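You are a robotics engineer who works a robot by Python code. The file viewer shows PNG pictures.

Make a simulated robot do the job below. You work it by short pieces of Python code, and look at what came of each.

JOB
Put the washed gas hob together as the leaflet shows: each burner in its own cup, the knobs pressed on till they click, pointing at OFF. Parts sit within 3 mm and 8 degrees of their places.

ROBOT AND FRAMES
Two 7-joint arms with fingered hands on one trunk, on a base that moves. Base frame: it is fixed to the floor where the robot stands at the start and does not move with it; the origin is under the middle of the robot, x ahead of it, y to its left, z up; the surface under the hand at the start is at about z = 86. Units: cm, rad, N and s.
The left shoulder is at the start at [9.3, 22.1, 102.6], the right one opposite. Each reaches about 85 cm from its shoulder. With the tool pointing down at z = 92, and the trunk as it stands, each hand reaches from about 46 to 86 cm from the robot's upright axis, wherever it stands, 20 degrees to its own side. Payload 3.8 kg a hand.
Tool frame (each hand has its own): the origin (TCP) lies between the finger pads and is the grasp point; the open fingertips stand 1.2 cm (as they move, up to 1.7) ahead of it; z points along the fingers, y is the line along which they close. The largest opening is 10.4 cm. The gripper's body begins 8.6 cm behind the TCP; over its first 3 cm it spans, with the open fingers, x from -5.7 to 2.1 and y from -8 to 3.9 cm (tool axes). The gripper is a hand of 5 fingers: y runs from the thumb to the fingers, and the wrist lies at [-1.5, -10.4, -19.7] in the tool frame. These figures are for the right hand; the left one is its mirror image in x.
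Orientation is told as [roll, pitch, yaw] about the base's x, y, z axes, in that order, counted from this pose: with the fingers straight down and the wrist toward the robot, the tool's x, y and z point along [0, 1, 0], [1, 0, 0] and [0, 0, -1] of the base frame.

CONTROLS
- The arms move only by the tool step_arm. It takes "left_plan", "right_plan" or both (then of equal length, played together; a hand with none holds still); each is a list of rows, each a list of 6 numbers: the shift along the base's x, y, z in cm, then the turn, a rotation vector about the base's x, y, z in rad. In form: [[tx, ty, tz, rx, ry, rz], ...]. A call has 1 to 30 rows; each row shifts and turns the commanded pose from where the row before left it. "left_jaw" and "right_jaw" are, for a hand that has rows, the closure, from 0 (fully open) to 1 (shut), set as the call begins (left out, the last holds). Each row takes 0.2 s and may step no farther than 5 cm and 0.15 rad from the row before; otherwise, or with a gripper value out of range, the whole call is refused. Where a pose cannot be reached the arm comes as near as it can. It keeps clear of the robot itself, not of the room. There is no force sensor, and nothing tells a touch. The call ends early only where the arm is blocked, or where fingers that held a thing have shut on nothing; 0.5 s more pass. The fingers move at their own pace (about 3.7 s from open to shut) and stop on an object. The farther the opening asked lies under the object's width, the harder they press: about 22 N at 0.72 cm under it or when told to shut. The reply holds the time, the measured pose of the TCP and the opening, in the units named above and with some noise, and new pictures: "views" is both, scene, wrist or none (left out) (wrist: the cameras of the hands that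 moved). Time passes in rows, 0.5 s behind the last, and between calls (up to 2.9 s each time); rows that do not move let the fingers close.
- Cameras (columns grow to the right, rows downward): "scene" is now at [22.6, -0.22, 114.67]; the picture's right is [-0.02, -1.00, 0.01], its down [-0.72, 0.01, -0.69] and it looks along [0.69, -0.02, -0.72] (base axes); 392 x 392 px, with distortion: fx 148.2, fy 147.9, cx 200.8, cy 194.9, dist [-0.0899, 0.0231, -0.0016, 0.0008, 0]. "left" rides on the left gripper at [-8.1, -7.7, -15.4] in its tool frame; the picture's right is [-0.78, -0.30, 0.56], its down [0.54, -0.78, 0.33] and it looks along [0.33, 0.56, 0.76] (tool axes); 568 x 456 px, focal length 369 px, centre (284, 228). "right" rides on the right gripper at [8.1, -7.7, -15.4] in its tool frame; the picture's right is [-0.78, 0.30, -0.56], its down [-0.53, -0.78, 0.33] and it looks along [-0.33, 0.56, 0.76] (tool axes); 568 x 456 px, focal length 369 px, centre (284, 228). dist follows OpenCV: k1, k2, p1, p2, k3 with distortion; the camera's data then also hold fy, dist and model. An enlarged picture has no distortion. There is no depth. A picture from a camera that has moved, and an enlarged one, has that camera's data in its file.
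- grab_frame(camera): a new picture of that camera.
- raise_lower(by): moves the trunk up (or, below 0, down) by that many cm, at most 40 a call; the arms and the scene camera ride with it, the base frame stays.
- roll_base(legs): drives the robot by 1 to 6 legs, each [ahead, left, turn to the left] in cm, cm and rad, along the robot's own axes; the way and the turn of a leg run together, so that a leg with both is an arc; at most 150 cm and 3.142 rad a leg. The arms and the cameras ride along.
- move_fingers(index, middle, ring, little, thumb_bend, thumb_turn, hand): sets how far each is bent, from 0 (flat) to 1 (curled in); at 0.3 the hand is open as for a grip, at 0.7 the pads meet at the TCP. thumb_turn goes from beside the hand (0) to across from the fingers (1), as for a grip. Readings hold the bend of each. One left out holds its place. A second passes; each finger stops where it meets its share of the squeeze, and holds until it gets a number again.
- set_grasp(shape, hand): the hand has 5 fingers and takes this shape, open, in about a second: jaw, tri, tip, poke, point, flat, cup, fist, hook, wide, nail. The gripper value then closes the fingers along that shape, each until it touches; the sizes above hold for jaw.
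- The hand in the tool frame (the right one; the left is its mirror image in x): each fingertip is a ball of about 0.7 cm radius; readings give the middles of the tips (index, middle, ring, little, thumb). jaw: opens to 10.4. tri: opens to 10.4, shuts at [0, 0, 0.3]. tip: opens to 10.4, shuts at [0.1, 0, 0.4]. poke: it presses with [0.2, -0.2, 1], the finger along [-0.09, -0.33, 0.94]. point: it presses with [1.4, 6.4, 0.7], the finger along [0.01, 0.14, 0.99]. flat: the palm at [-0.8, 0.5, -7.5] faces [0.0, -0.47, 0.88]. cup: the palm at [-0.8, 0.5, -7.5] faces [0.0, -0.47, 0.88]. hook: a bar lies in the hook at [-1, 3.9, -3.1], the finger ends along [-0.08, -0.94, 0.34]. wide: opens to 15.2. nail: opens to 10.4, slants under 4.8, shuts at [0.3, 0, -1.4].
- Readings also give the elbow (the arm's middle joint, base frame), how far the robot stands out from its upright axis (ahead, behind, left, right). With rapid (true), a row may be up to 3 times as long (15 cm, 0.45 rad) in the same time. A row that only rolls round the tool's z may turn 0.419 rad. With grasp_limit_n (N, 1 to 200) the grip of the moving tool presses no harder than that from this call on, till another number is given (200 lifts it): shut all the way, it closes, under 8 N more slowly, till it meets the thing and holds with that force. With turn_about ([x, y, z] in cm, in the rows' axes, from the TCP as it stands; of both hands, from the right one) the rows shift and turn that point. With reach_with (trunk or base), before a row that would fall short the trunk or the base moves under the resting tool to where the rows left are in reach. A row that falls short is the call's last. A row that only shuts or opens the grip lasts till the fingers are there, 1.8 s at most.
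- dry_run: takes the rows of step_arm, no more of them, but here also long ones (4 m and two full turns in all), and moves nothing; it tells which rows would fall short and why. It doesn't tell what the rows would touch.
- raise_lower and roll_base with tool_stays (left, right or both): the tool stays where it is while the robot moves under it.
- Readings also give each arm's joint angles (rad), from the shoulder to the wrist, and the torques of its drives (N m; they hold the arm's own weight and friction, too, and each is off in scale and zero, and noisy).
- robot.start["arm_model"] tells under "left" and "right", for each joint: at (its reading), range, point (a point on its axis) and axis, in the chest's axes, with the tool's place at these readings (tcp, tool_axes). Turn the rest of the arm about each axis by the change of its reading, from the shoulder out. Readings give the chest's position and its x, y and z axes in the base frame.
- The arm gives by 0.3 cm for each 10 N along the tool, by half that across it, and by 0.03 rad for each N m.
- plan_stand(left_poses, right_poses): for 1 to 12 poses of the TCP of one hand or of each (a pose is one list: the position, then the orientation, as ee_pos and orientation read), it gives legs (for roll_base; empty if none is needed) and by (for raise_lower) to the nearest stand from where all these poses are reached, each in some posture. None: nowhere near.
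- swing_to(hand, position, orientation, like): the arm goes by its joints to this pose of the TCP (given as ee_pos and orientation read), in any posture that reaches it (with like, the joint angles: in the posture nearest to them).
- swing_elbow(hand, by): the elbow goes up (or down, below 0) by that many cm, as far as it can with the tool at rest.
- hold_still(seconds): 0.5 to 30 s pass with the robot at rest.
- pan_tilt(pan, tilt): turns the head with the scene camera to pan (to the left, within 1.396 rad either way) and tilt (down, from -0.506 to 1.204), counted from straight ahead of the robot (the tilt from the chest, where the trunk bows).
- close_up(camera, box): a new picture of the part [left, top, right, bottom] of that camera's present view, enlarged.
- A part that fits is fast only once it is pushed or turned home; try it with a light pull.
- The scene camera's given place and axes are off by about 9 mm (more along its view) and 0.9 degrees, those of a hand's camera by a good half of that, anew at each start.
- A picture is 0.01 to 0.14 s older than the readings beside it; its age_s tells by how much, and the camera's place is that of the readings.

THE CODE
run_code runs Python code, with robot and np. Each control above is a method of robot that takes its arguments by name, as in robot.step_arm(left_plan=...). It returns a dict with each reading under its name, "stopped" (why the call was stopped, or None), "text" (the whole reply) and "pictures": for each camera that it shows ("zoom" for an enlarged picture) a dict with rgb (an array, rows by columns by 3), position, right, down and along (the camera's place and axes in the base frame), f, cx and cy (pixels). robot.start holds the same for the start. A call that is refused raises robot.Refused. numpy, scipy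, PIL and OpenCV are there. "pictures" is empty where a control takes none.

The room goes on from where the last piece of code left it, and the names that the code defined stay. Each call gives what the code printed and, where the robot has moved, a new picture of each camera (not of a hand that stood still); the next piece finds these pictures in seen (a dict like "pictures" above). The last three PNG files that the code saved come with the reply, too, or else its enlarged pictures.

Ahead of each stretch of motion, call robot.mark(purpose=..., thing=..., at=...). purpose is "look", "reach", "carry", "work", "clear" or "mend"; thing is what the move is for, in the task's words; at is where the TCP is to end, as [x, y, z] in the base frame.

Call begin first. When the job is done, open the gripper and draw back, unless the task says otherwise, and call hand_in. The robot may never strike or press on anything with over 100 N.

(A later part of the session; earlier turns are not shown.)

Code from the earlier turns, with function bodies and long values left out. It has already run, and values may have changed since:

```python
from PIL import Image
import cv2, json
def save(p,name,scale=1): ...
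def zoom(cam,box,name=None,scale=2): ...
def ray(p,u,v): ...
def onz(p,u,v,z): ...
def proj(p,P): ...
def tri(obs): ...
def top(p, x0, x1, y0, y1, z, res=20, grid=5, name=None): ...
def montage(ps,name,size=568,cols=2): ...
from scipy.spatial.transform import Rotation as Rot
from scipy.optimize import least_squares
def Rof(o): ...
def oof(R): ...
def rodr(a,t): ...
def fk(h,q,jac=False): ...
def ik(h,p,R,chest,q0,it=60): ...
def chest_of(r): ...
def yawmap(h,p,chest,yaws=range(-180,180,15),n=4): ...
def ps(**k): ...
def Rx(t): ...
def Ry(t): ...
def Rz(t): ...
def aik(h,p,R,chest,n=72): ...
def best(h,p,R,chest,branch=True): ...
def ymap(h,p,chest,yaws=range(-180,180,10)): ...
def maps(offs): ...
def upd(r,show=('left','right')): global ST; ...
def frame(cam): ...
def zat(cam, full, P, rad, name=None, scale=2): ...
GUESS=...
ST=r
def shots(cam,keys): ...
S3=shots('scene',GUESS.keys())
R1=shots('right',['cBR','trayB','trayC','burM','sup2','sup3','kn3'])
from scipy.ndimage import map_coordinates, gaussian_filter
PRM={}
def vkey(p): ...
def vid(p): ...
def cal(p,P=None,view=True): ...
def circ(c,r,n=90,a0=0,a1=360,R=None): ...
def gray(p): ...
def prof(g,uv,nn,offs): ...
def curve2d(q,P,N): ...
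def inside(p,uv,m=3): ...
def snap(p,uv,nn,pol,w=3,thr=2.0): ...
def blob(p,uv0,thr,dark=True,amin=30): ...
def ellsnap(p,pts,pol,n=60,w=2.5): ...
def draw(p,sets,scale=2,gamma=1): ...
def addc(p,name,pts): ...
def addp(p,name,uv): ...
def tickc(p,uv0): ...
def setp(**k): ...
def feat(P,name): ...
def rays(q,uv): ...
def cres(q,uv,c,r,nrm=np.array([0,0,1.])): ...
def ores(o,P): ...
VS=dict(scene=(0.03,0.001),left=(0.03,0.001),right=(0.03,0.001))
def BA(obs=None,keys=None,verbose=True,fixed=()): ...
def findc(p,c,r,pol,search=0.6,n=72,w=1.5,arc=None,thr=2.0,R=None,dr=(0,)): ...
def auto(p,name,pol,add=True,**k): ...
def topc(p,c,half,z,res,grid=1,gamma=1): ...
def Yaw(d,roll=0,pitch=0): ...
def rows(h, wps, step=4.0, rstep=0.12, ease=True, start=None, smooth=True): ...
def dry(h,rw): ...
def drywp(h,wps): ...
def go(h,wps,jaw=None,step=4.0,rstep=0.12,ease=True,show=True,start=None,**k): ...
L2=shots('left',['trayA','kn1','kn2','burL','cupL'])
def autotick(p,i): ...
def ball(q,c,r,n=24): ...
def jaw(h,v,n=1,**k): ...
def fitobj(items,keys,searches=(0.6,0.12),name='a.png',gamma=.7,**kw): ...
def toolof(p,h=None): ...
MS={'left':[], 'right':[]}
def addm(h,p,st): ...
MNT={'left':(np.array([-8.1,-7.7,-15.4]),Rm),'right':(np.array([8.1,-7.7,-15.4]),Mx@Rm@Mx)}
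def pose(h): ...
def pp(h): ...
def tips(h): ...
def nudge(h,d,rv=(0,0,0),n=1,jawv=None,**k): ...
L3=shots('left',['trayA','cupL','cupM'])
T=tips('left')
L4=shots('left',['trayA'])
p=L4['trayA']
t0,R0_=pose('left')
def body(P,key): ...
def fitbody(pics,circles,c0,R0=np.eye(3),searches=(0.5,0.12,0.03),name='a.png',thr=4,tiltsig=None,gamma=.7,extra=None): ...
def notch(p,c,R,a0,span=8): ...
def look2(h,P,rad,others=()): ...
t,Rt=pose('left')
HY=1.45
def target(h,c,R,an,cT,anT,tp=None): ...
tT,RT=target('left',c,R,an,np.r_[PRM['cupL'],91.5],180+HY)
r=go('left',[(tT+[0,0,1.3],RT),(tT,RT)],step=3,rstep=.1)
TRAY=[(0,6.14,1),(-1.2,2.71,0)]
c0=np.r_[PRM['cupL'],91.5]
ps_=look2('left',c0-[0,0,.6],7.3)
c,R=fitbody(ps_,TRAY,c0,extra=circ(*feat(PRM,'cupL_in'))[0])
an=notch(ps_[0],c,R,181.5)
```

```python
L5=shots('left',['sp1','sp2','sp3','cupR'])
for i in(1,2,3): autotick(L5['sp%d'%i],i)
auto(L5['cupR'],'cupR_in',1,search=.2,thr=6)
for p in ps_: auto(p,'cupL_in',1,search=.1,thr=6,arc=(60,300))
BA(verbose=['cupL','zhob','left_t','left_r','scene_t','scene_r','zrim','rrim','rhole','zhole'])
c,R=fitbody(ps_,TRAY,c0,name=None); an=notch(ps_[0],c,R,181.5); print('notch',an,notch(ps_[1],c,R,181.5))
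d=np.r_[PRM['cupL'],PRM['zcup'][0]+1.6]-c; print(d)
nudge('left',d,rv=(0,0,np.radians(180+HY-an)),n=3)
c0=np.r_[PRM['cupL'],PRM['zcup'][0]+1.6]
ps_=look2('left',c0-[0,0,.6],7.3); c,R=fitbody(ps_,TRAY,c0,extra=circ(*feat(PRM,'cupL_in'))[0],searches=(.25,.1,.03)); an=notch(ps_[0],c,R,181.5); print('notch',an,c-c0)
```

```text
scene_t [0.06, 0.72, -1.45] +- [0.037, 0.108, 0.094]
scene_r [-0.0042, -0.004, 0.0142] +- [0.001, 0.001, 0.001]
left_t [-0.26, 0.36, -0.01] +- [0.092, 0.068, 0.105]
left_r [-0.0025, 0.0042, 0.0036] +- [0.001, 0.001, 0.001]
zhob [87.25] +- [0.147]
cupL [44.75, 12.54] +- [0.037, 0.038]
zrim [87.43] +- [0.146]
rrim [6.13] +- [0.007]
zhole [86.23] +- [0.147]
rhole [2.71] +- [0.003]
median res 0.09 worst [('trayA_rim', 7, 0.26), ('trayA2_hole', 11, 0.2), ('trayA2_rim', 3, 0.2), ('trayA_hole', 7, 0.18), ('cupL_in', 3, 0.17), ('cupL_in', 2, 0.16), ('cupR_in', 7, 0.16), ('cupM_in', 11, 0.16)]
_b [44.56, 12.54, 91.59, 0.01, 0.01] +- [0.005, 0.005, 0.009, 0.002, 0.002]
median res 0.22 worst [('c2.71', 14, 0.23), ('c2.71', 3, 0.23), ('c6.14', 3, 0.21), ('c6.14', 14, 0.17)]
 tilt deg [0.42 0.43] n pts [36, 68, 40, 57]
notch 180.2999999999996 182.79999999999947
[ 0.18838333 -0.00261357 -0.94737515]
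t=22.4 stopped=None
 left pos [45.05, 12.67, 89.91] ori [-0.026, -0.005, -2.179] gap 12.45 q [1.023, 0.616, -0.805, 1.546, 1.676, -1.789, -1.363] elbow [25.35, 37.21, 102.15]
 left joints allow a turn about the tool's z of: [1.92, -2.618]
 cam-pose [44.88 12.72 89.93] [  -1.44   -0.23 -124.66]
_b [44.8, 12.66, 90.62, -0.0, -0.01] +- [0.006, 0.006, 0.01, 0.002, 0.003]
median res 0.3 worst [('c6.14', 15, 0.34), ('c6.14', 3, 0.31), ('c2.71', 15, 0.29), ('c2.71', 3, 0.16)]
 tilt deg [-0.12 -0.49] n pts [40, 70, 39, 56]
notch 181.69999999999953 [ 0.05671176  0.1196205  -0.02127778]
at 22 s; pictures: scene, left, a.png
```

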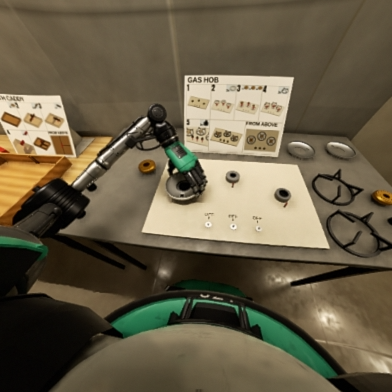

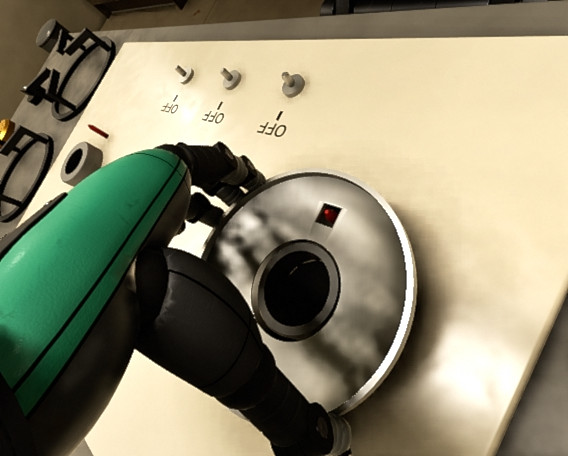

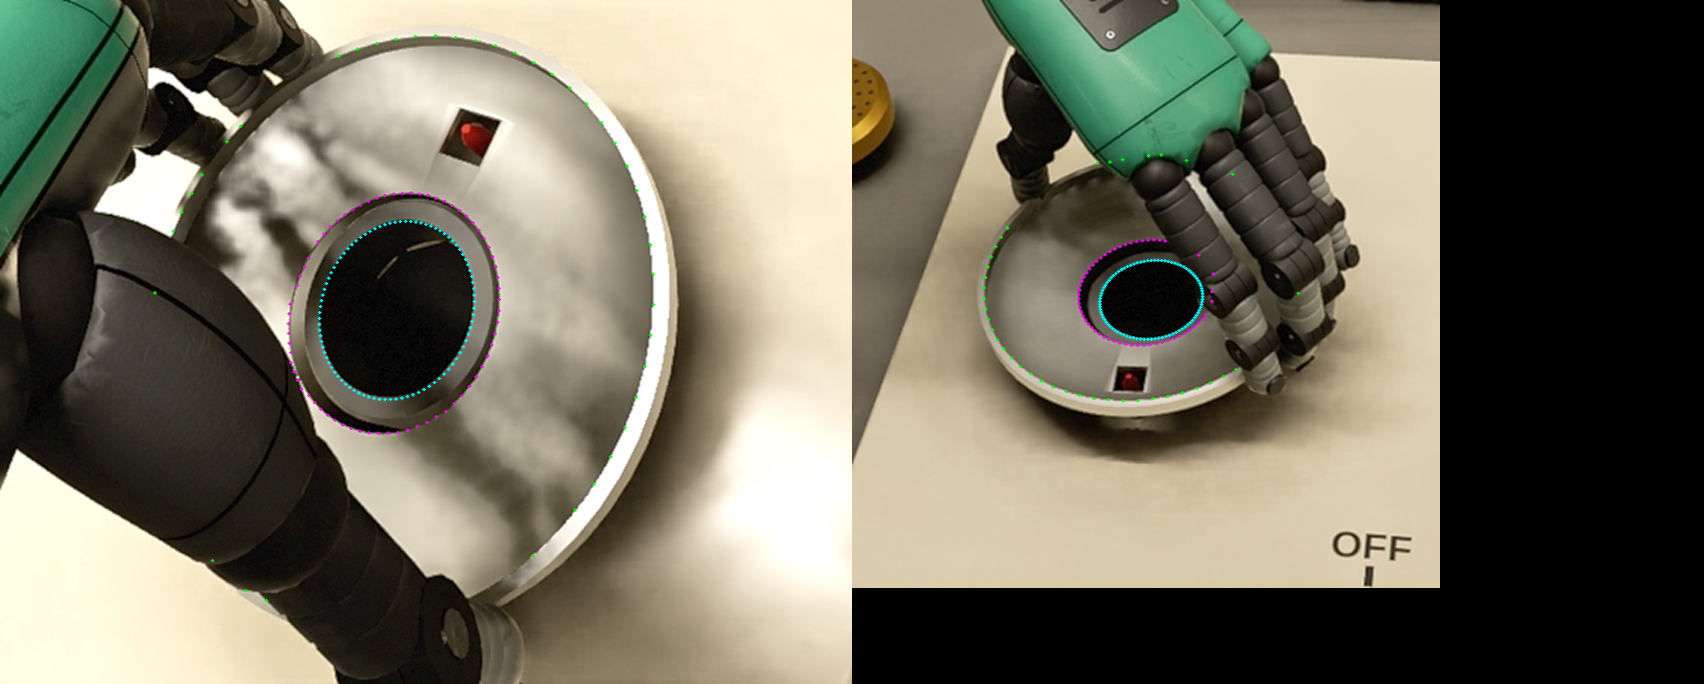

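```python
def seq(h,rw,jawv=None,**k):
    if jawv is not None: k[h+'_jaw']=float(jawv)
    r=robot.step_arm(**{h+'_plan':[[float(x) for x in (list(a)+[0,0,0])[:6]] for a in rw]},**k); upd(r,(h,)); return pp(h)
def inhand(h,c,R):
    t,Rt=pose(h); return Rt.T@(c-t),Rt.T@R
def expect(h,ih):
    t,Rt=pose(h); return t+Rt@ih[0],Rt@ih[1]
ih=inhand('left',c,R)
seq('left',[[-.05,-.1,-.1],[0,0,-.25],[0,0,-.35]])
c0,R0_=expect('left',ih); ps_=look2('left',c0-[0,0,.6],7.3); c,R=fitbody(ps_,TRAY,c0,searches=(.25,.1,.03)); print(c-c0,c[:2]-PRM['cupL'])
if np.linalg.norm(c-c0)<0.15:
    d=np.r_[(PRM['cupL']-c[:2])*.7,PRM['zhob'][0]+1.38-c[2]]; print(d)
    seq('left',[d*.4,d*.4,d*.2])
    c0,R0_=expect('left',ih); ps_=look2('left',c0-[0,0,.6],7.3); c,R=fitbody(ps_,TRAY[:1],c0,searches=(.25,.1,.03)); print(c-c0,c[:2]-PRM['cupL'],notch(ps_[0],c,R,181.5)); print(np.round(tips('left'),2))
```

```text
t=23.3 stopped=None
 left pos [44.95, 12.42, 89.47] ori [-0.025, -0.003, -2.178] gap 12.45 q [1.016, 0.613, -0.81, 1.545, 1.667, -1.78, -1.367] elbow [25.53, 37.0, 101.89]
 left joints allow a turn about the tool's z of: [1.92, -3.84]
 cam-pose [44.92 12.44 89.53] [  -1.42   -0.26 -124.76]
_b [44.81, 12.33, 90.12, -0.01, -0.01] +- [0.006, 0.006, 0.011, 0.002, 0.003]
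median res 0.57 worst [('c6.14', 3, 1.15), ('c2.71', 3, 0.96), ('c6.14', 16, 0.18), ('c2.71', 16, 0.17)]
 tilt deg [-0.44 -0.76] n pts [37, 65, 39, 54]
[-0.02840237 -0.05188757 -0.09281009] [ 0.06729165 -0.21415822]
[-0.04710415  0.14991075 -1.48506486]
t=24.1 stopped=None
 left pos [44.84, 12.73, 88.07] ori [-0.023, -0.003, -2.18] gap 12.42 q [0.991, 0.616, -0.817, 1.538, 1.653, -1.763, -1.395] elbow [25.06, 37.41, 101.76]
 left joints allow a turn about the tool's z of: [1.92, -2.793]
 cam-pose [44.65 12.57 87.99] [  -1.33   -0.3  -124.8 ]
_b [44.61, 12.54, 88.73, 0.01, 0.0] +- [0.008, 0.008, 0.014, 0.002, 0.003]
median res 0.34500000000000003 worst [('c6.14', 3, 0.53), ('c6.14', 17, 0.16)]
 tilt deg [0.68 0.09] n pts [39, 38]
[0.03158894 0.0226253  0.05735167] [-0.13607383 -0.00148034] 181.69999999999953
[[40.25  7.25 88.44]
 [41.68  6.27 88.22]
 [43.09  5.72 88.27]
 [44.81  4.98 90.2 ]
 [48.62 18.21 88.45]]
at 24 s; pictures: scene, left, a.png
```

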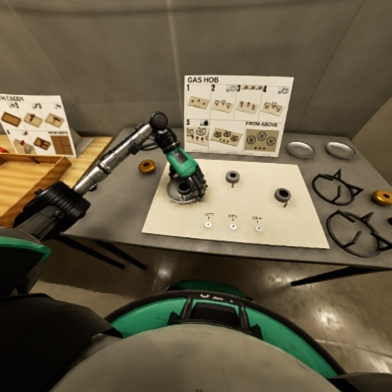

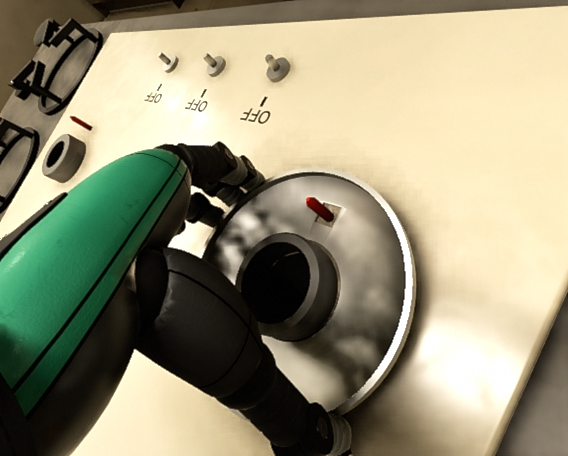

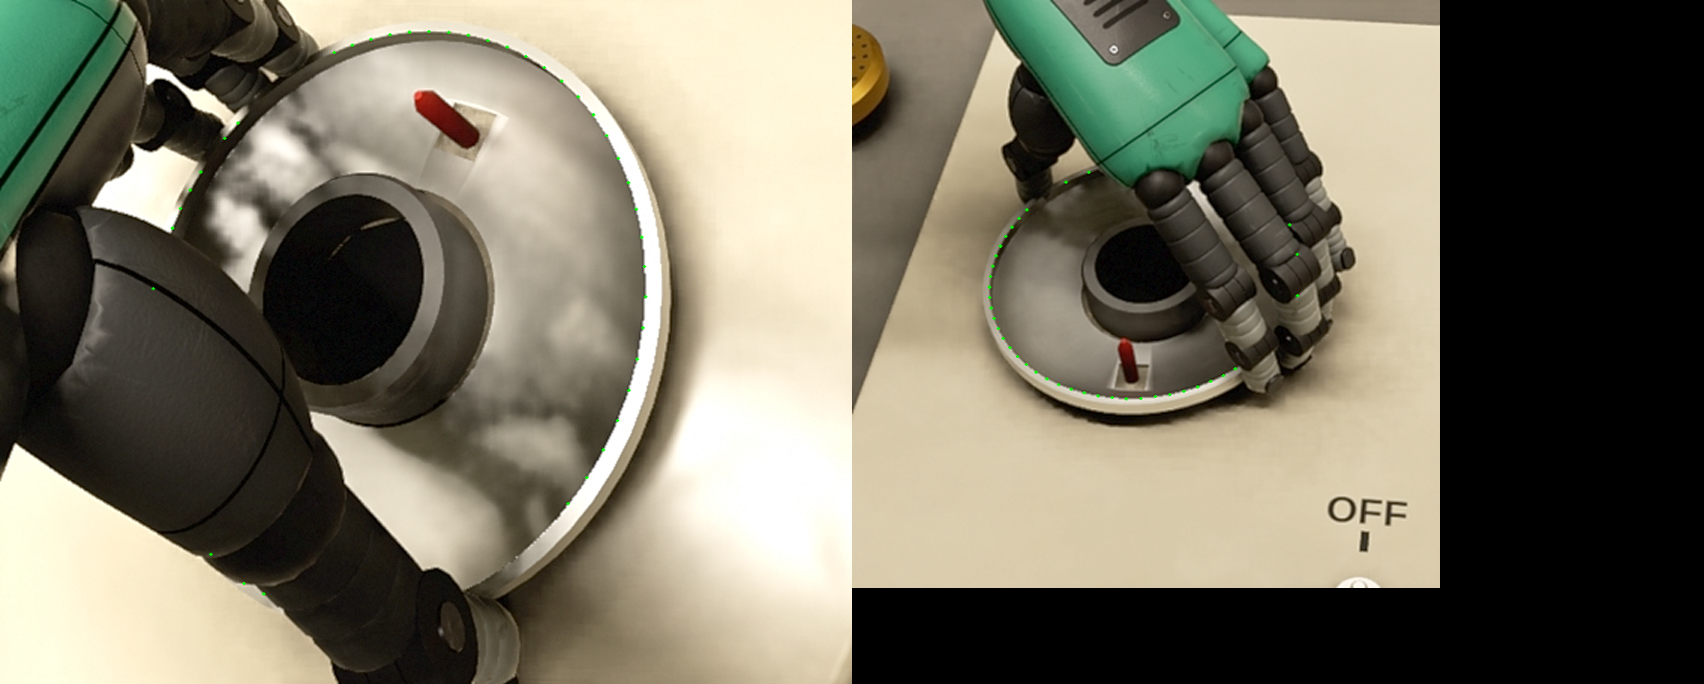

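```python
def relfit(p,name,pol=1,search=.3,**k):
    c,r=feat(PRM,name); e=findc(p,c,r,pol,search=search,thr=5,**k); q=cal(p)
    s=least_squares(lambda x: cres(q,e,c+[x[0],x[1],0],r),[0,0],loss='cauchy',f_scale=.5); return np.round(s.x,3),len(e),round(float(np.median(np.abs(s.fun))),2)
for p in ps_: print(relfit(p,'cupL_in'))
print([np.round(m[0],2).tolist() for m in MS['left']]); print(np.mean([m[0] for m in MS['left']],0),np.std([m[0] for m in MS['left']],0))
robot.mark(purpose='clear',thing='drip tray',at=[46,20,102])
nudge('left',[0.05,0,-0.05],n=3,jawv=0.06); print(ST['left_fingertips'])
```

```text
(array([-0.111, -0.156]), 63, 0.07)
(array([-0.008, -0.013]), 51, 0.07)
[[-8.09, -7.8, -15.42], [-8.33, -7.73, -15.39], [-8.18, -7.78, -15.37], [-8.19, -7.63, -15.18], [-8.19, -7.63, -15.18], [-8.19, -7.75, -15.32], [-8.26, -7.7, -15.33], [-8.21, -7.89, -15.42], [-8.17, -7.79, -15.27], [-8.2, -7.83, -15.48], [-8.18, -7.74, -15.3], [-8.31, -7.6, -15.42], [-8.14, -7.72, -15.44], [-8.17, -7.49, -15.3]]
[ -8.20087192  -7.71927614 -15.34476932] [0.06003234 0.10113614 0.08732911]
t=25.8 stopped=None
 left pos [44.88, 12.7, 87.66] ori [-0.025, -0.003, -2.178] gap 14.31 q [0.99, 0.614, -0.819, 1.529, 1.648, -1.759, -1.401] elbow [25.06, 37.41, 101.76]
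 left joints allow a turn about the tool's z of: [1.92, -2.793]
 cam-pose [44.78 12.76 87.72] [  -1.38   -0.19 -124.89]
[[-0.56, 7.83, -1.04], [1.14, 7.9, -0.93], [2.81, 7.92, -1.24], [4.57, 7.47, -3.41], [0.11, -7.91, -1.16]]
at 26 s; pictures: scene, left
```

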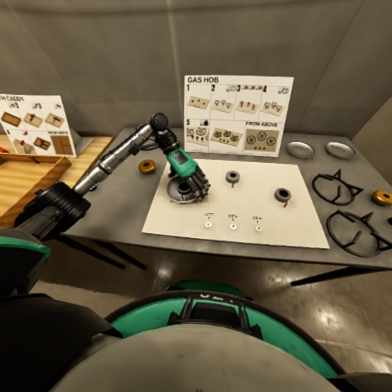

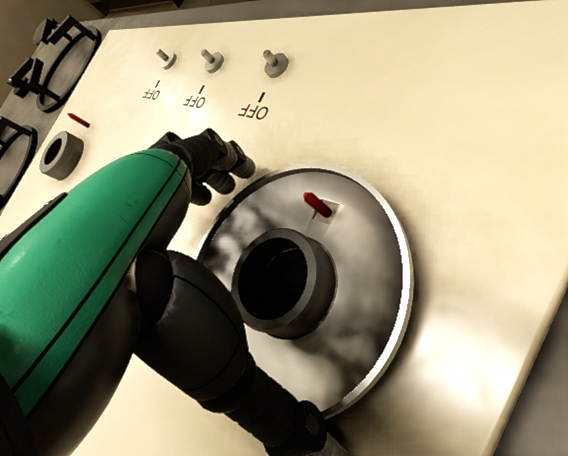

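```python
VS.update(left=(0.08,0.002),right=(0.08,0.002),scene=(0.06,0.002))
for h,s in(('left',-1),('right',1)): MNT[h]=(np.array([s*8.18,-7.71,-15.36]),MNT[h][1])
def pose(h):
    t,R=toolof(frame(h),h); t2=np.array(ST[h+'_ee_pos']); R2=Rof(ST[h+'_orientation'])
    return (t+t2)/2,Rot.from_matrix([R,R2]).mean().as_matrix()
def pp(h):
    t,R=pose(h); print(' pose',np.round(t,2),np.round(np.degrees(oof(R)),2)); return t,R
def g5(p,g=.45): return ((np.asarray(p['rgb'])/255.)**g*255).astype(np.uint8)
montage([cv2.resize(g5(p)[:280,380:],None,fx=3,fy=3) for p in(L2['full'],L3['full'])],'a.png')
Image.fromarray(cv2.resize(g5(L5['full'])[:120],None,fx=2,fy=2)).save('b.png')
for p in(L2['full'],L3['full'],L5['full']): print(np.round(cal(p)['position'],1))
q=cal(S3['full']); print(np.round(q['position'],1))
for u,v in[(220,291),(220,281),(230,258),(330,263)]: print([np.round(onz(q,u,v,z),1).tolist() for z in(110,100,86,70)])
```

```text
[ 26.2  40.7 111.4]
[ 31.7  40.9 102.3]
[ 43.4  23.4 106.6]
[ 12.5   1.  128.5]
[[13.6, -0.3, 110.0], [14.2, -1.1, 100.0], [15.0, -2.1, 86.0], [16.0, -3.3, 70.0]]
[[14.6, -0.3, 110.0], [15.7, -1.0, 100.0], [17.3, -1.9, 86.0], [19.1, -3.1, 70.0]]
[[17.3, -1.3, 110.0], [19.8, -2.5, 100.0], [23.4, -4.3, 86.0], [27.5, -6.2, 70.0]]
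[[17.9, -13.3, 110.0], [20.7, -21.0, 100.0], [24.8, -31.8, 86.0], [29.4, -44.1, 70.0]]
at 26 s; pictures: a.png, b.png
```

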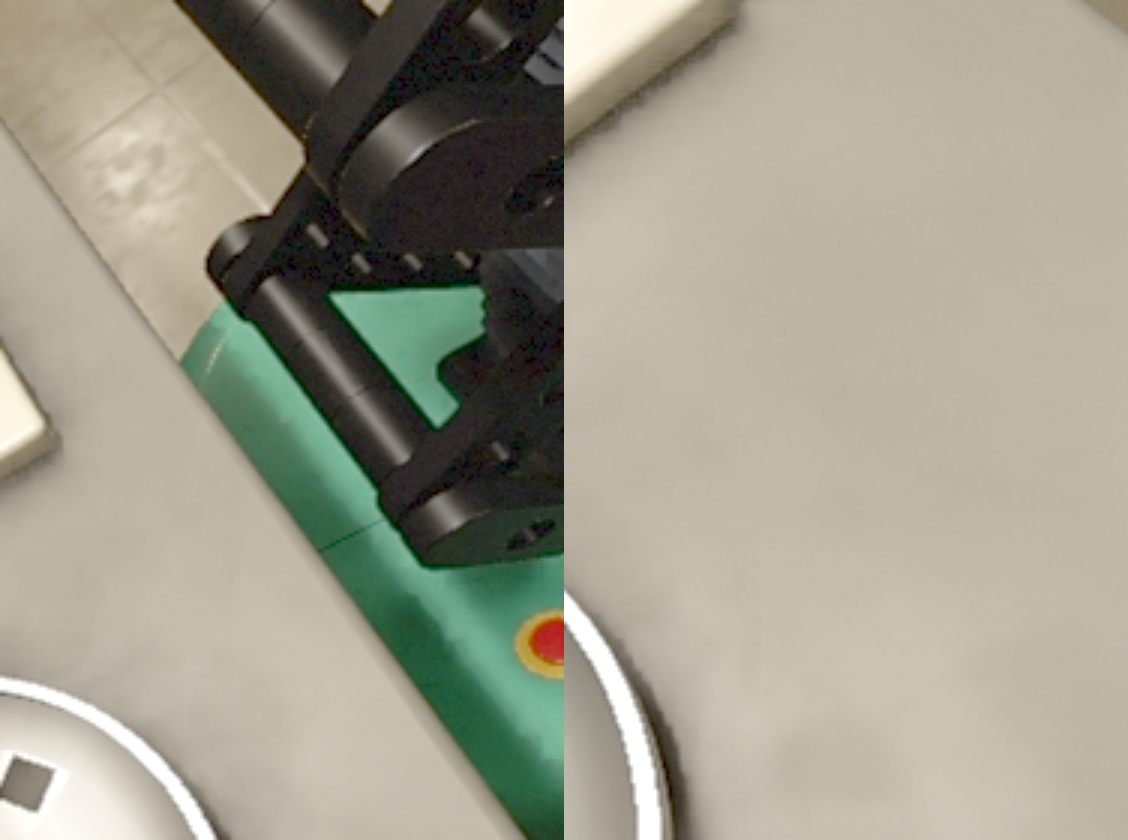

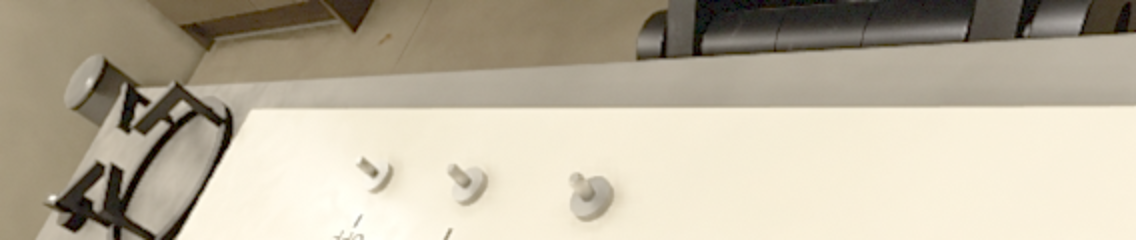

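```python
q=cal(L2['full'])
for nm,(u,v) in dict(knee=(335,365),kneefront=(305,385),hip=(240,5),hipfront=(195,25),base=(330,545)).items():
    o,d=ray(q,u/3+380,v/3); print(nm,np.round(o+d*(0-o[1])/d[1],1))
C0=chest_of(ST); print(C0)
LOC=[('cupL','left',[44.7,12.5,91]),('cupM','left',[52.2,-4.2,91]),('burL','left',[55,31,88]),('burS','left',[71.6,23,88]),('sup1','left',[71,36,90]),
('trB','right',[75,-36.1,87]),('trB+','right',[75,-36.1,93]),('trC','right',[77.4,-55.6,87]),('trC+','right',[77.4,-55.6,92]),('cupR','right',[45.6,-21.4,89]),('cupM','right',[52.2,-4.2,89]),('burM','right',[49,-58,88]),('sup2','right',[53,-42,90]),('sup3','right',[35,-42,90])]
maps([[12,-20,0],[14,-14,0],[14,-20,0]])
```

```text
knee [12.8  0.  47.6]
kneefront [14.6  0.  47.3]
hip [13.4  0.  74.5]
hipfront [15.1  0.  75. ]
base [15.8  0.  26.3]
(array([ 6.6000e-01, -7.0000e-02,  1.1676e+02]), array([[ 0.9923,  0.    ,  0.1238],
       [ 0.    ,  1.    ,  0.    ],
       [-0.1238,  0.    ,  0.9923]]))
        [12, -20, 0]                              [14, -14, 0]                              [14, -20, 0]                              
l cupL  222334444|4332110..|........0|010..0112   333444333|21100....|.........|0..012222   222333444|3322100..|.........|00...1111
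l cupM  344556665|443221100|000112221|000012233   445566654|332110000|001122211|100123334   444566554|4321100..|..0011221|00.112333
l burL  332212233|456788887|665555554|332222223   233323345|567777654|433333333|222221112   333222233|556777776|655444444|322221223
l burS  .........|...689999|999987665|5433.....   .........|567899999|888876654|433322...   .........|..6789999|999887655|44332....
l sup1  .........|.......78|999999876|654......   .........|....68999|999998765|54334....   .........|......689|999999876|5544.....
r trB   .........|344556788|999999998|5........   .......33|345566788|899999987|65.......   .......23|344556678|899999998|76.......
r trB+  ........2|334556678|999999987|6........   ......123|334456678|889999987|64.......   .......12|334456678|889999987|654......
r trC   .........|456678999|999986...|.........   ........4|556788999|999975...|.........   ........4|456678899|9999986..|.........
r trC+  ........4|455667899|9999974..|.........   ........4|456678899|999986...|.........   .......33|445667899|99999874.|.........
r cupR  554443221|001112211|000000112|234556665   544444321|0011110..|.......01|123344555   555443321|000112210|00...0011|223445666
r cupM  0........|...001123|344556666|665543221   32211000.|.01122334|444444455|677766544   00.......|...001122|344556666|665544321
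r burM  2100..012|121100001|122334566|665433322   211001111|221111111|233455555|544323322   2110..011|110000000|012234456|555443222
r sup2  332210..0|123211000|001122344|566655443   32210..01|221100000|001122345|566554433   333210..0|12211000.|.00012234|456665443
r sup3  1111000..|.........|.........|..0011111   1000.....|.........|.........|000011111   00000....|.........|.........|...000000
at 26 s; pictures: none, as the robot has not moved
```

```python
robot.mark(purpose='clear',thing='drip tray',at=[45,50.5,99])
t,R=pose('left')
r=go('left',[(t+[0,0,4.5],None),([45,25,98],Yaw(-115)),([45,50.5,99],Yaw(-100))],step=4.5); pp('left')
f=frame('scene'); f['cam']='scene'; p=zat('scene',cal(f),np.r_[PRM['cupL'],88],7)
c,R=fitbody([p],TRAY[:1],np.r_[PRM['cupL'],88.6]); print(c[:2]-PRM['cupL'],notch(p,c,R,181.5))
L6=shots('left',['kn1','kn2','cupM','burL','sp1'])
robot.mark(purpose='reach',thing='drip tray',at=[75,-36.1,86.7])
r=upd(robot.roll_base(legs=[[9.7,-20,0]])); print(r['robot x, y, heading'],r['chest position'],r['chest axes'])
```

```text
t=28.5 stopped=None
 left pos [45.12, 50.39, 99.0] ori [-0.002, -0.002, -1.742] gap 14.31 q [1.367, 1.15, -0.916, 0.911, 1.878, -2.014, -1.85] elbow [18.48, 47.55, 113.4]
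 left joints allow a turn about the tool's z of: [0.0, -3.316]
 pose [45.12 50.42 99.04] [ -0.13  -0.15 -99.8 ]
_b [44.79, 12.65, 88.57, -0.0, 0.0] +- [0.079, 0.032, 0.102, 0.005, 0.005]
median res 0.06 worst [('c6.14', 3, 0.06)]
 tilt deg [-0.01  0.1 ] n pts [72]
[0.04612001 0.10899484] 183.79999999999941
t=30.6 stopped=None
 left pos [54.79, 30.32, 99.03] ori [-0.002, 0.004, -1.741] gap 14.31 q [1.367, 1.15, -0.916, 0.915, 1.873, -2.011, -1.85] elbow [28.38, 28.13, 113.53]
 right pos [46.33, -66.22, 123.7] ori [0.001, 0.0, 0.003] gap 10.37 q [0.593, 1.501, 0.475, 1.805, 1.573, -1.874, 0.211] elbow [16.76, -71.26, 116.59]
[9.79, -19.79, 0.002] [10.19, -20.01, 116.79] [[0.9922, -0.0011, -0.1246], [0.0013, 1.0, 0.0016], [0.1246, -0.0017, 0.9922]]
at 31 s; pictures: scene, right, left, a.png
```

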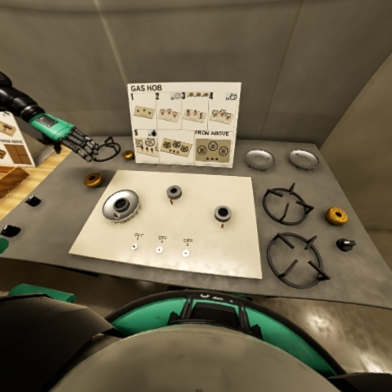

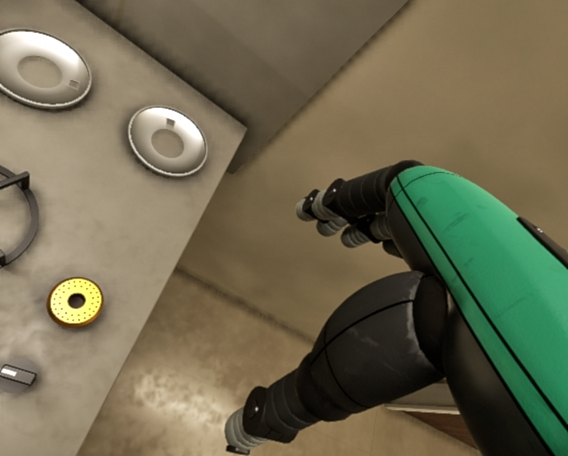

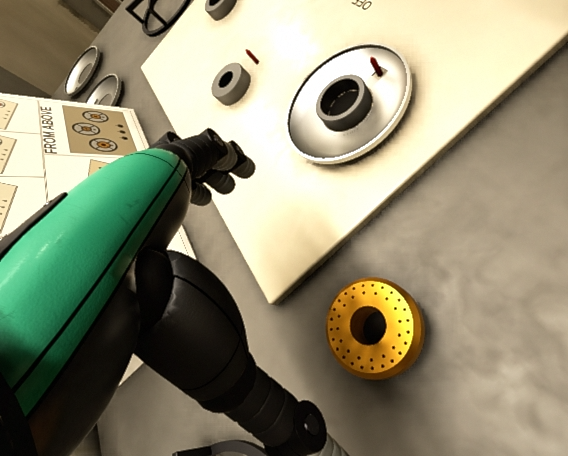

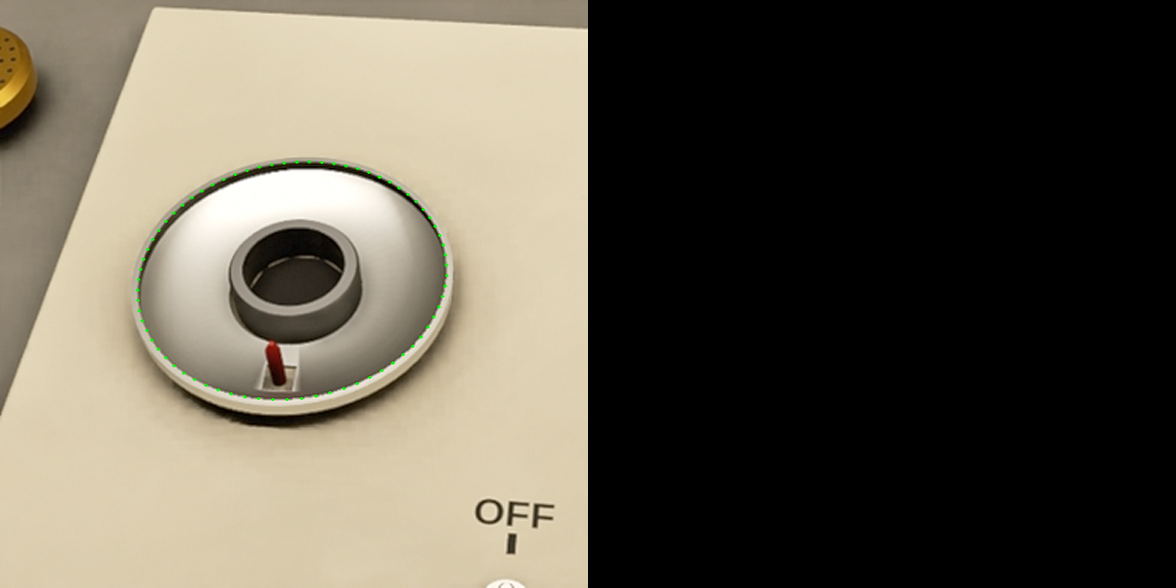

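```python
for k in('trayB','trayC'): GUESS[k]=(np.r_[PRM[k],87],7.2)
for k in('burL','burM','burS'): GUESS[k]=(np.r_[PRM[k],87.6],4.3)
def shots(cam,keys):
    D={'full':frame(cam)}; D['full']['cam']=cam; D['full']['st']={k:v for k,v in ST.items() if k not in('pictures','text')}
    for k in keys:
        p=zat(cam,cal(D['full']),*GUESS[k])
        if p: D[k]=p
    return D
S5=shots('scene',[k for k in GUESS if k[0:2] not in('cF','cB') and k!='trayA'])
L7=shots('left',['cupL','cupM','burL']); R2=shots('right',['trayB','trayC','burM','kn3'])
FN=dict(cupL='cupL_in',cupM='cupM_in',cupR='cupR_in',burL='burL_h',burM='burM_h',burS='burS_h',trayB='trayB_rim',trayC='trayC_rim')
for D in(S5,L7,R2):
    for k in D:
        if k in FN: print(D[k]['cam'],k,relfit(D[k],FN[k],search=.5))
```

```text
scene cupL (array([0.028, 0.02 ]), 72, 0.05)
scene cupM (array([0.038, 0.012]), 72, 0.07)
scene cupR (array([ 0.033, -0.003]), 72, 0.05)
scene trayB (array([0.05 , 0.008]), 70, 0.07)
scene trayC (array([ 0.039, -0.004]), 64, 0.08)
scene burL (array([0.031, 0.026]), 72, 0.09)
scene burS (array([0.038, 0.038]), 72, 0.13)
scene burM (array([ 0.038, -0.005]), 72, 0.06)
left cupL (array([-0.022, -0.029]), 72, 0.14)
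left cupM (array([-0.017, -0.   ]), 72, 0.14)
left burL (array([ 0.003, -0.013]), 72, 0.24)
right trayB (array([0.056, 0.044]), 55, 0.11)
right trayC (array([0.06 , 0.038]), 72, 0.11)
right burM (array([0.057, 0.017]), 72, 0.42)
at 31 s; pictures: 257_zoom.png, 258_zoom.png, 259_zoom.png
```

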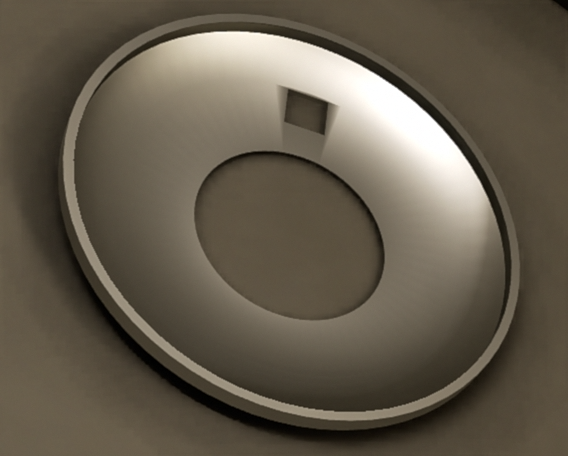

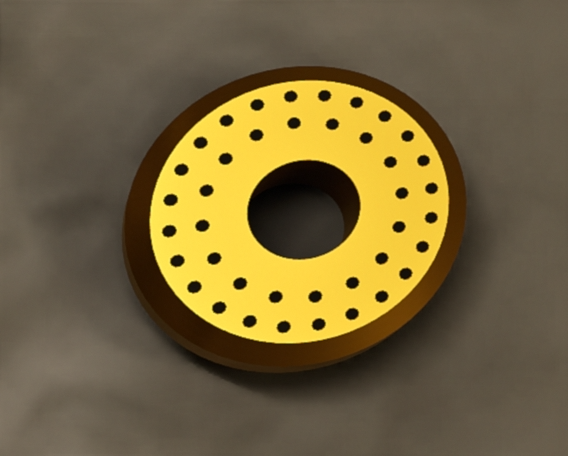

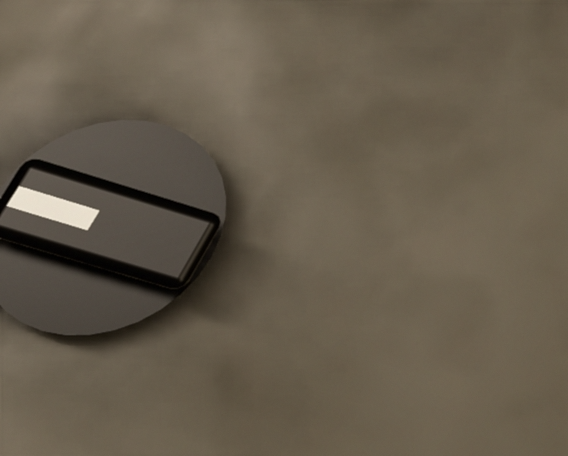

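```python
def addall(D,search=.3):
    for k in D:
        if k in FN: auto(D[k],FN[k],1,search=search,thr=4)
        if k in('sp1','sp2','sp3'): autotick(D[k],int(k[2]))
for D in(S5,L7,R2): addall(D)
BA(verbose=['cupL','cupM','cupR','zhob','zrim','right_t','right_r','trayB','trayC','burL','burM','burS','zbur'])
anB=[notch(p,np.r_[PRM['trayB'],PRM['zrim']],np.eye(3),-69) for p in(R1['trayB'],R2['trayB'])]; anC=[notch(p,np.r_[PRM['trayC'],PRM['zrim']],np.eye(3),23) for p in(R1['trayC'],R2['trayC'])]; print(anB,anC)
Rg=Yaw(55); Pg=np.r_[PRM['trayB'],PRM['zrim']-0.72]+0.15*Rg[:,0]
drywp('right',[([68,-42,104],Yaw(45)),(Pg+[0,0,4],Rg),(Pg,Rg),(Pg+[0,0,7],Rg),([60,-30,95],Yaw(0)),([45.6,-21.4,92],Yaw(-54)),([45.6,-21.4,88],None)])
```

```text
right_t [0.02, -0.17, 0.35] +- [0.146, 0.139, 0.14]
right_r [-0.004, -0.0095, -0.0033] +- [0.002, 0.001, 0.002]
zhob [87.28] +- [0.193]
zbur [88.66] +- [0.192]
cupL [44.76, 12.55] +- [0.068, 0.065]
cupM [52.2, -4.25] +- [0.077, 0.067]
cupR [45.64, -21.42] +- [0.087, 0.07]
burS [71.55, 22.86] +- [0.086, 0.09]
burM [48.9, -57.8] +- [0.127, 0.108]
burL [55.02, 30.88] +- [0.078, 0.08]
trayB [74.96, -36.06] +- [0.119, 0.102]
trayC [77.45, -55.53] +- [0.14, 0.121]
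zrim [87.45] +- [0.193]
median res 0.09 worst [('trayA2_rim', 3, 0.22), ('trayA_rim', 7, 0.18), ('cupR_in', 7, 0.18), ('tick3', 18, 0.17), ('tick3', 0, 0.16), ('trayB_hole', 3, 0.16), ('cupL_in', 2, 0.15), ('burM_h', 4, 0.15)]
[np.float64(-70.60000000000036), np.float64(-70.30000000000038)] [np.float64(24.499999999999964), np.float64(23.29999999999997)]
7 rows: every row is in reach
at 31 s; pictures: scene
```

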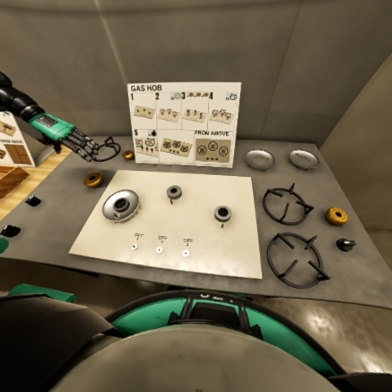

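```python
r=upd(robot.set_grasp(shape='wide',hand='right'),('right',))
r=go('right',[([72,-39,98],Yaw(52)),(Pg+[0,0,3.5],Rg)],jaw=0.06); pp('right'); print(r['right_fingertips'])
R3=shots('right',['trayB'])
auto(R3['trayB'],'trayB_rim',1,search=.5,thr=4);auto(R3['trayB'],'trayB_hole',1,search=.5,thr=4)
BA(verbose=False)
e=[auto(R3['trayB'],'trayB_rim',1,search=.1,thr=4),auto(R3['trayB'],'trayB_hole',1,search=.1,thr=4)]
BA(verbose=['zrim','right_t','right_r','trayB','trayC','v%d'%vid(R3['trayB'])])
Image.fromarray(draw(R3['trayB'],e+[ball(cal(R3['trayB']),t,.7,30) for t in tips('right')],2,.6)).save('a.png')
```

```text
t=31.4 stopped=None
 right pos [46.31, -66.06, 123.68] ori [-0.001, -0.001, 0.003] gap 15.09 q [0.593, 1.501, 0.475, 1.805, 1.573, -1.874, 0.211] elbow [16.76, -71.26, 116.59]
t=36.4 stopped=None
 right pos [74.81, -35.69, 90.46] ori [0.005, 0.002, 0.957] gap 14.24 q [1.155, 0.442, -0.679, 1.072, 1.211, -1.299, -0.656] elbow [38.63, -52.6, 104.24]
 right joints allow a turn about the tool's z of: [2.443, -0.524]
 pose [ 74.9  -35.62  90.48] [ 0.18  0.08 54.9 ]
[[0.6, 7.82, -1.01], [-1.15, 7.81, -0.9], [-2.86, 7.92, -1.33], [-4.46, 7.38, -3.44], [-0.02, -7.85, -1.06]]
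right_t [-0.02, -0.24, 0.31] +- [0.135, 0.119, 0.138]
right_r [-0.0044, -0.0096, -0.0036] +- [0.002, 0.001, 0.002]
trayB [75.01, -36.01] +- [0.102, 0.091]
trayC [77.51, -55.49] +- [0.122, 0.108]
zrim [87.44] +- [0.188]
v21 [-0.0325, 0.0011, -0.0949, -0.0005, -0.0006, 0.0] +- 
median res 0.09 worst [('trayA2_rim', 3, 0.21), ('trayA_rim', 7, 0.19), ('cupR_in', 7, 0.18), ('tick3', 0, 0.17), ('tick3', 18, 0.17), ('cupL_in', 2, 0.15), ('trayC_hole', 4, 0.15), ('cupM_in', 11, 0.15)]
at 36 s; pictures: scene, right, a.png
```

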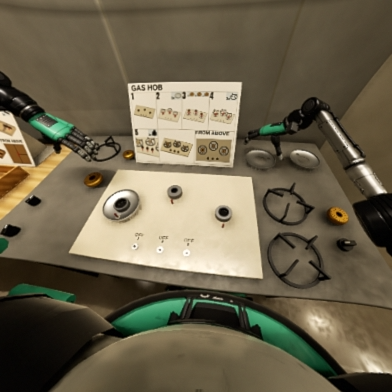

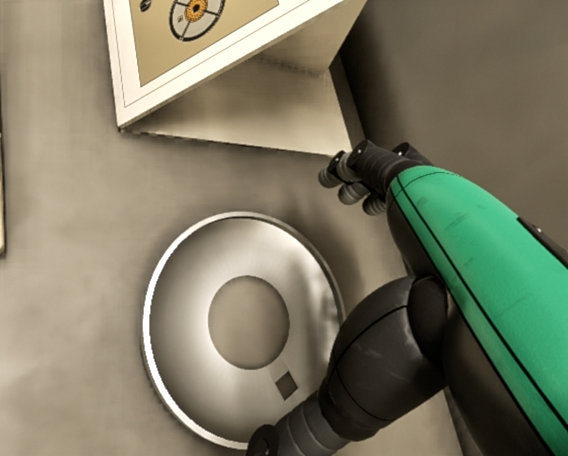

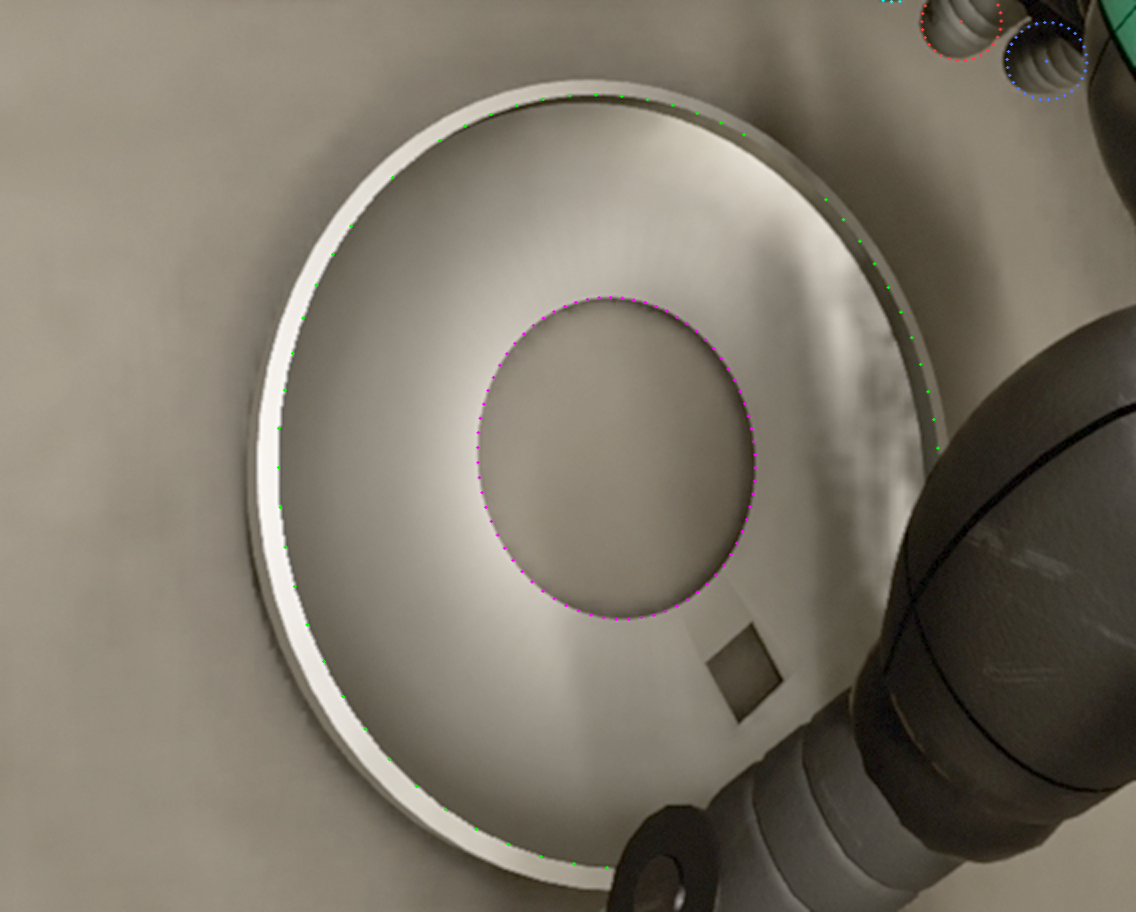

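```python
Pg=np.r_[PRM['trayB'],PRM['zrim']-0.72]+0.1*Rg[:,0]
r=go('right',[(Pg,Rg)],step=1.6); t,R=pp('right'); print(Pg-t)
if np.linalg.norm(Pg-t)<.4:
    d=Pg-t
    seq('right',[d,[0]*3,[0]*3,[0]*3,[0]*3,[0]*3,[0]*3],jawv=0.195,grasp_limit_n=6)
    print(ST['right_fingertips']); T=tips('right'); print(np.round(T,2),np.round(np.linalg.norm(T[:,:2]-PRM['trayB'],axis=1),2))
```

```text
t=37.5 stopped=None
 right pos [74.87, -36.18, 86.6] ori [0.003, 0.002, 0.959] gap 14.24 q [1.103, 0.431, -0.677, 1.026, 1.208, -1.239, -0.717] elbow [38.16, -52.46, 103.04]
 right joints allow a turn about the tool's z of: [2.443, -0.349]
 pose [ 74.93 -36.13  86.6 ] [ 0.17  0.1  54.97]
[-0.00247437  0.18617857  0.11820704]
t=39.4 stopped=None
 right pos [74.85, -36.14, 86.67] ori [0.001, -0.002, 0.959] gap 12.27 q [1.103, 0.431, -0.677, 1.03, 1.206, -1.237, -0.716] elbow [38.16, -52.46, 103.04]
 right joints allow a turn about the tool's z of: [2.443, -0.524]
 pose [ 74.87 -36.04  86.71] [ 0.1  -0.1  54.97]
[[0.65, 6.95, -0.4], [-1.1, 6.95, -0.06], [-2.81, 6.39, -0.26], [-4.25, 5.95, -2.1], [0.12, -6.91, -0.36]]
[[ 78.33 -29.98  87.12]
 [ 79.76 -30.98  86.78]
 [ 80.84 -32.42  86.97]
 [ 81.77 -33.62  88.81]
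 [ 70.81 -41.63  87.05]] [6.88 6.91 6.84 7.17 7.02]
at 39 s; pictures: scene, right
```

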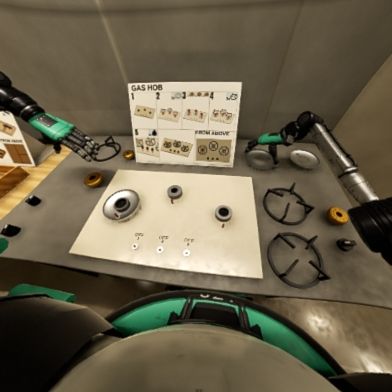

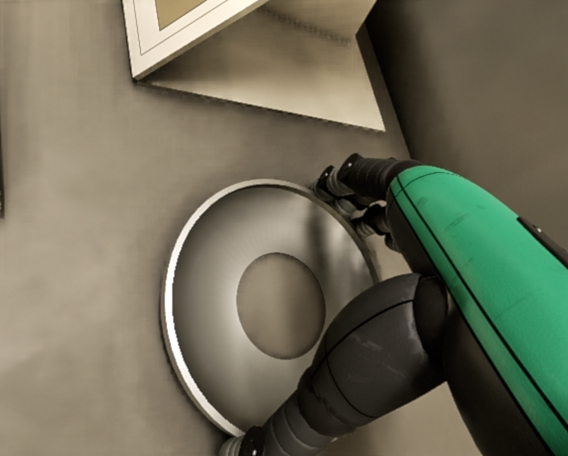

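```python
robot.mark(purpose='carry',thing='drip tray',at=[45.6,-21.4,88.0])
t0,_=pose('right')
r=go('right',[(t0+[0,0,1],None),(t0+[-1.5,-0.3,5.5],None)],step=1.3); t,Rt=pp('right'); print(r['right_fingertips'])
c0=t+[0,0,0.65]
ps_=look2('right',c0-[0,0,.6],7.3); c,R=fitbody(ps_,TRAY,c0); an=notch(ps_[1],c,R,-70.4); print('notch',an,'in tool',np.round(Rt.T@(c-t),2))
```

```text
t=41.1 stopped=None
 right pos [73.33, -36.58, 92.04] ori [0.0, 0.001, 0.959] gap 12.42 q [1.124, 0.497, -0.649, 1.189, 1.215, -1.344, -0.607] elbow [37.64, -54.33, 103.67]
 right joints allow a turn about the tool's z of: [2.618, -0.698]
 pose [ 73.39 -36.48  92.12] [6.000e-02 3.000e-02 5.496e+01]
[[0.66, 6.88, -0.29], [-1.06, 6.78, 0.07], [-2.68, 6.62, -0.27], [-4.25, 5.95, -2.1], [-0.05, -7.19, -0.48]]
_b [73.46, -36.55, 92.71, -0.01, -0.02] +- [0.008, 0.006, 0.013, 0.003, 0.002]
median res 0.42 worst [('c2.71', 23, 0.9), ('c6.14', 23, 0.58), ('c6.14', 22, 0.26), ('c2.71', 22, 0.15)]
 tilt deg [-0.84 -0.97] n pts [38, 65, 45, 63]
notch -74.10000000000025 in tool [-0.09 -0.01 -0.6 ]
at 41 s; pictures: scene, right, a.png
```

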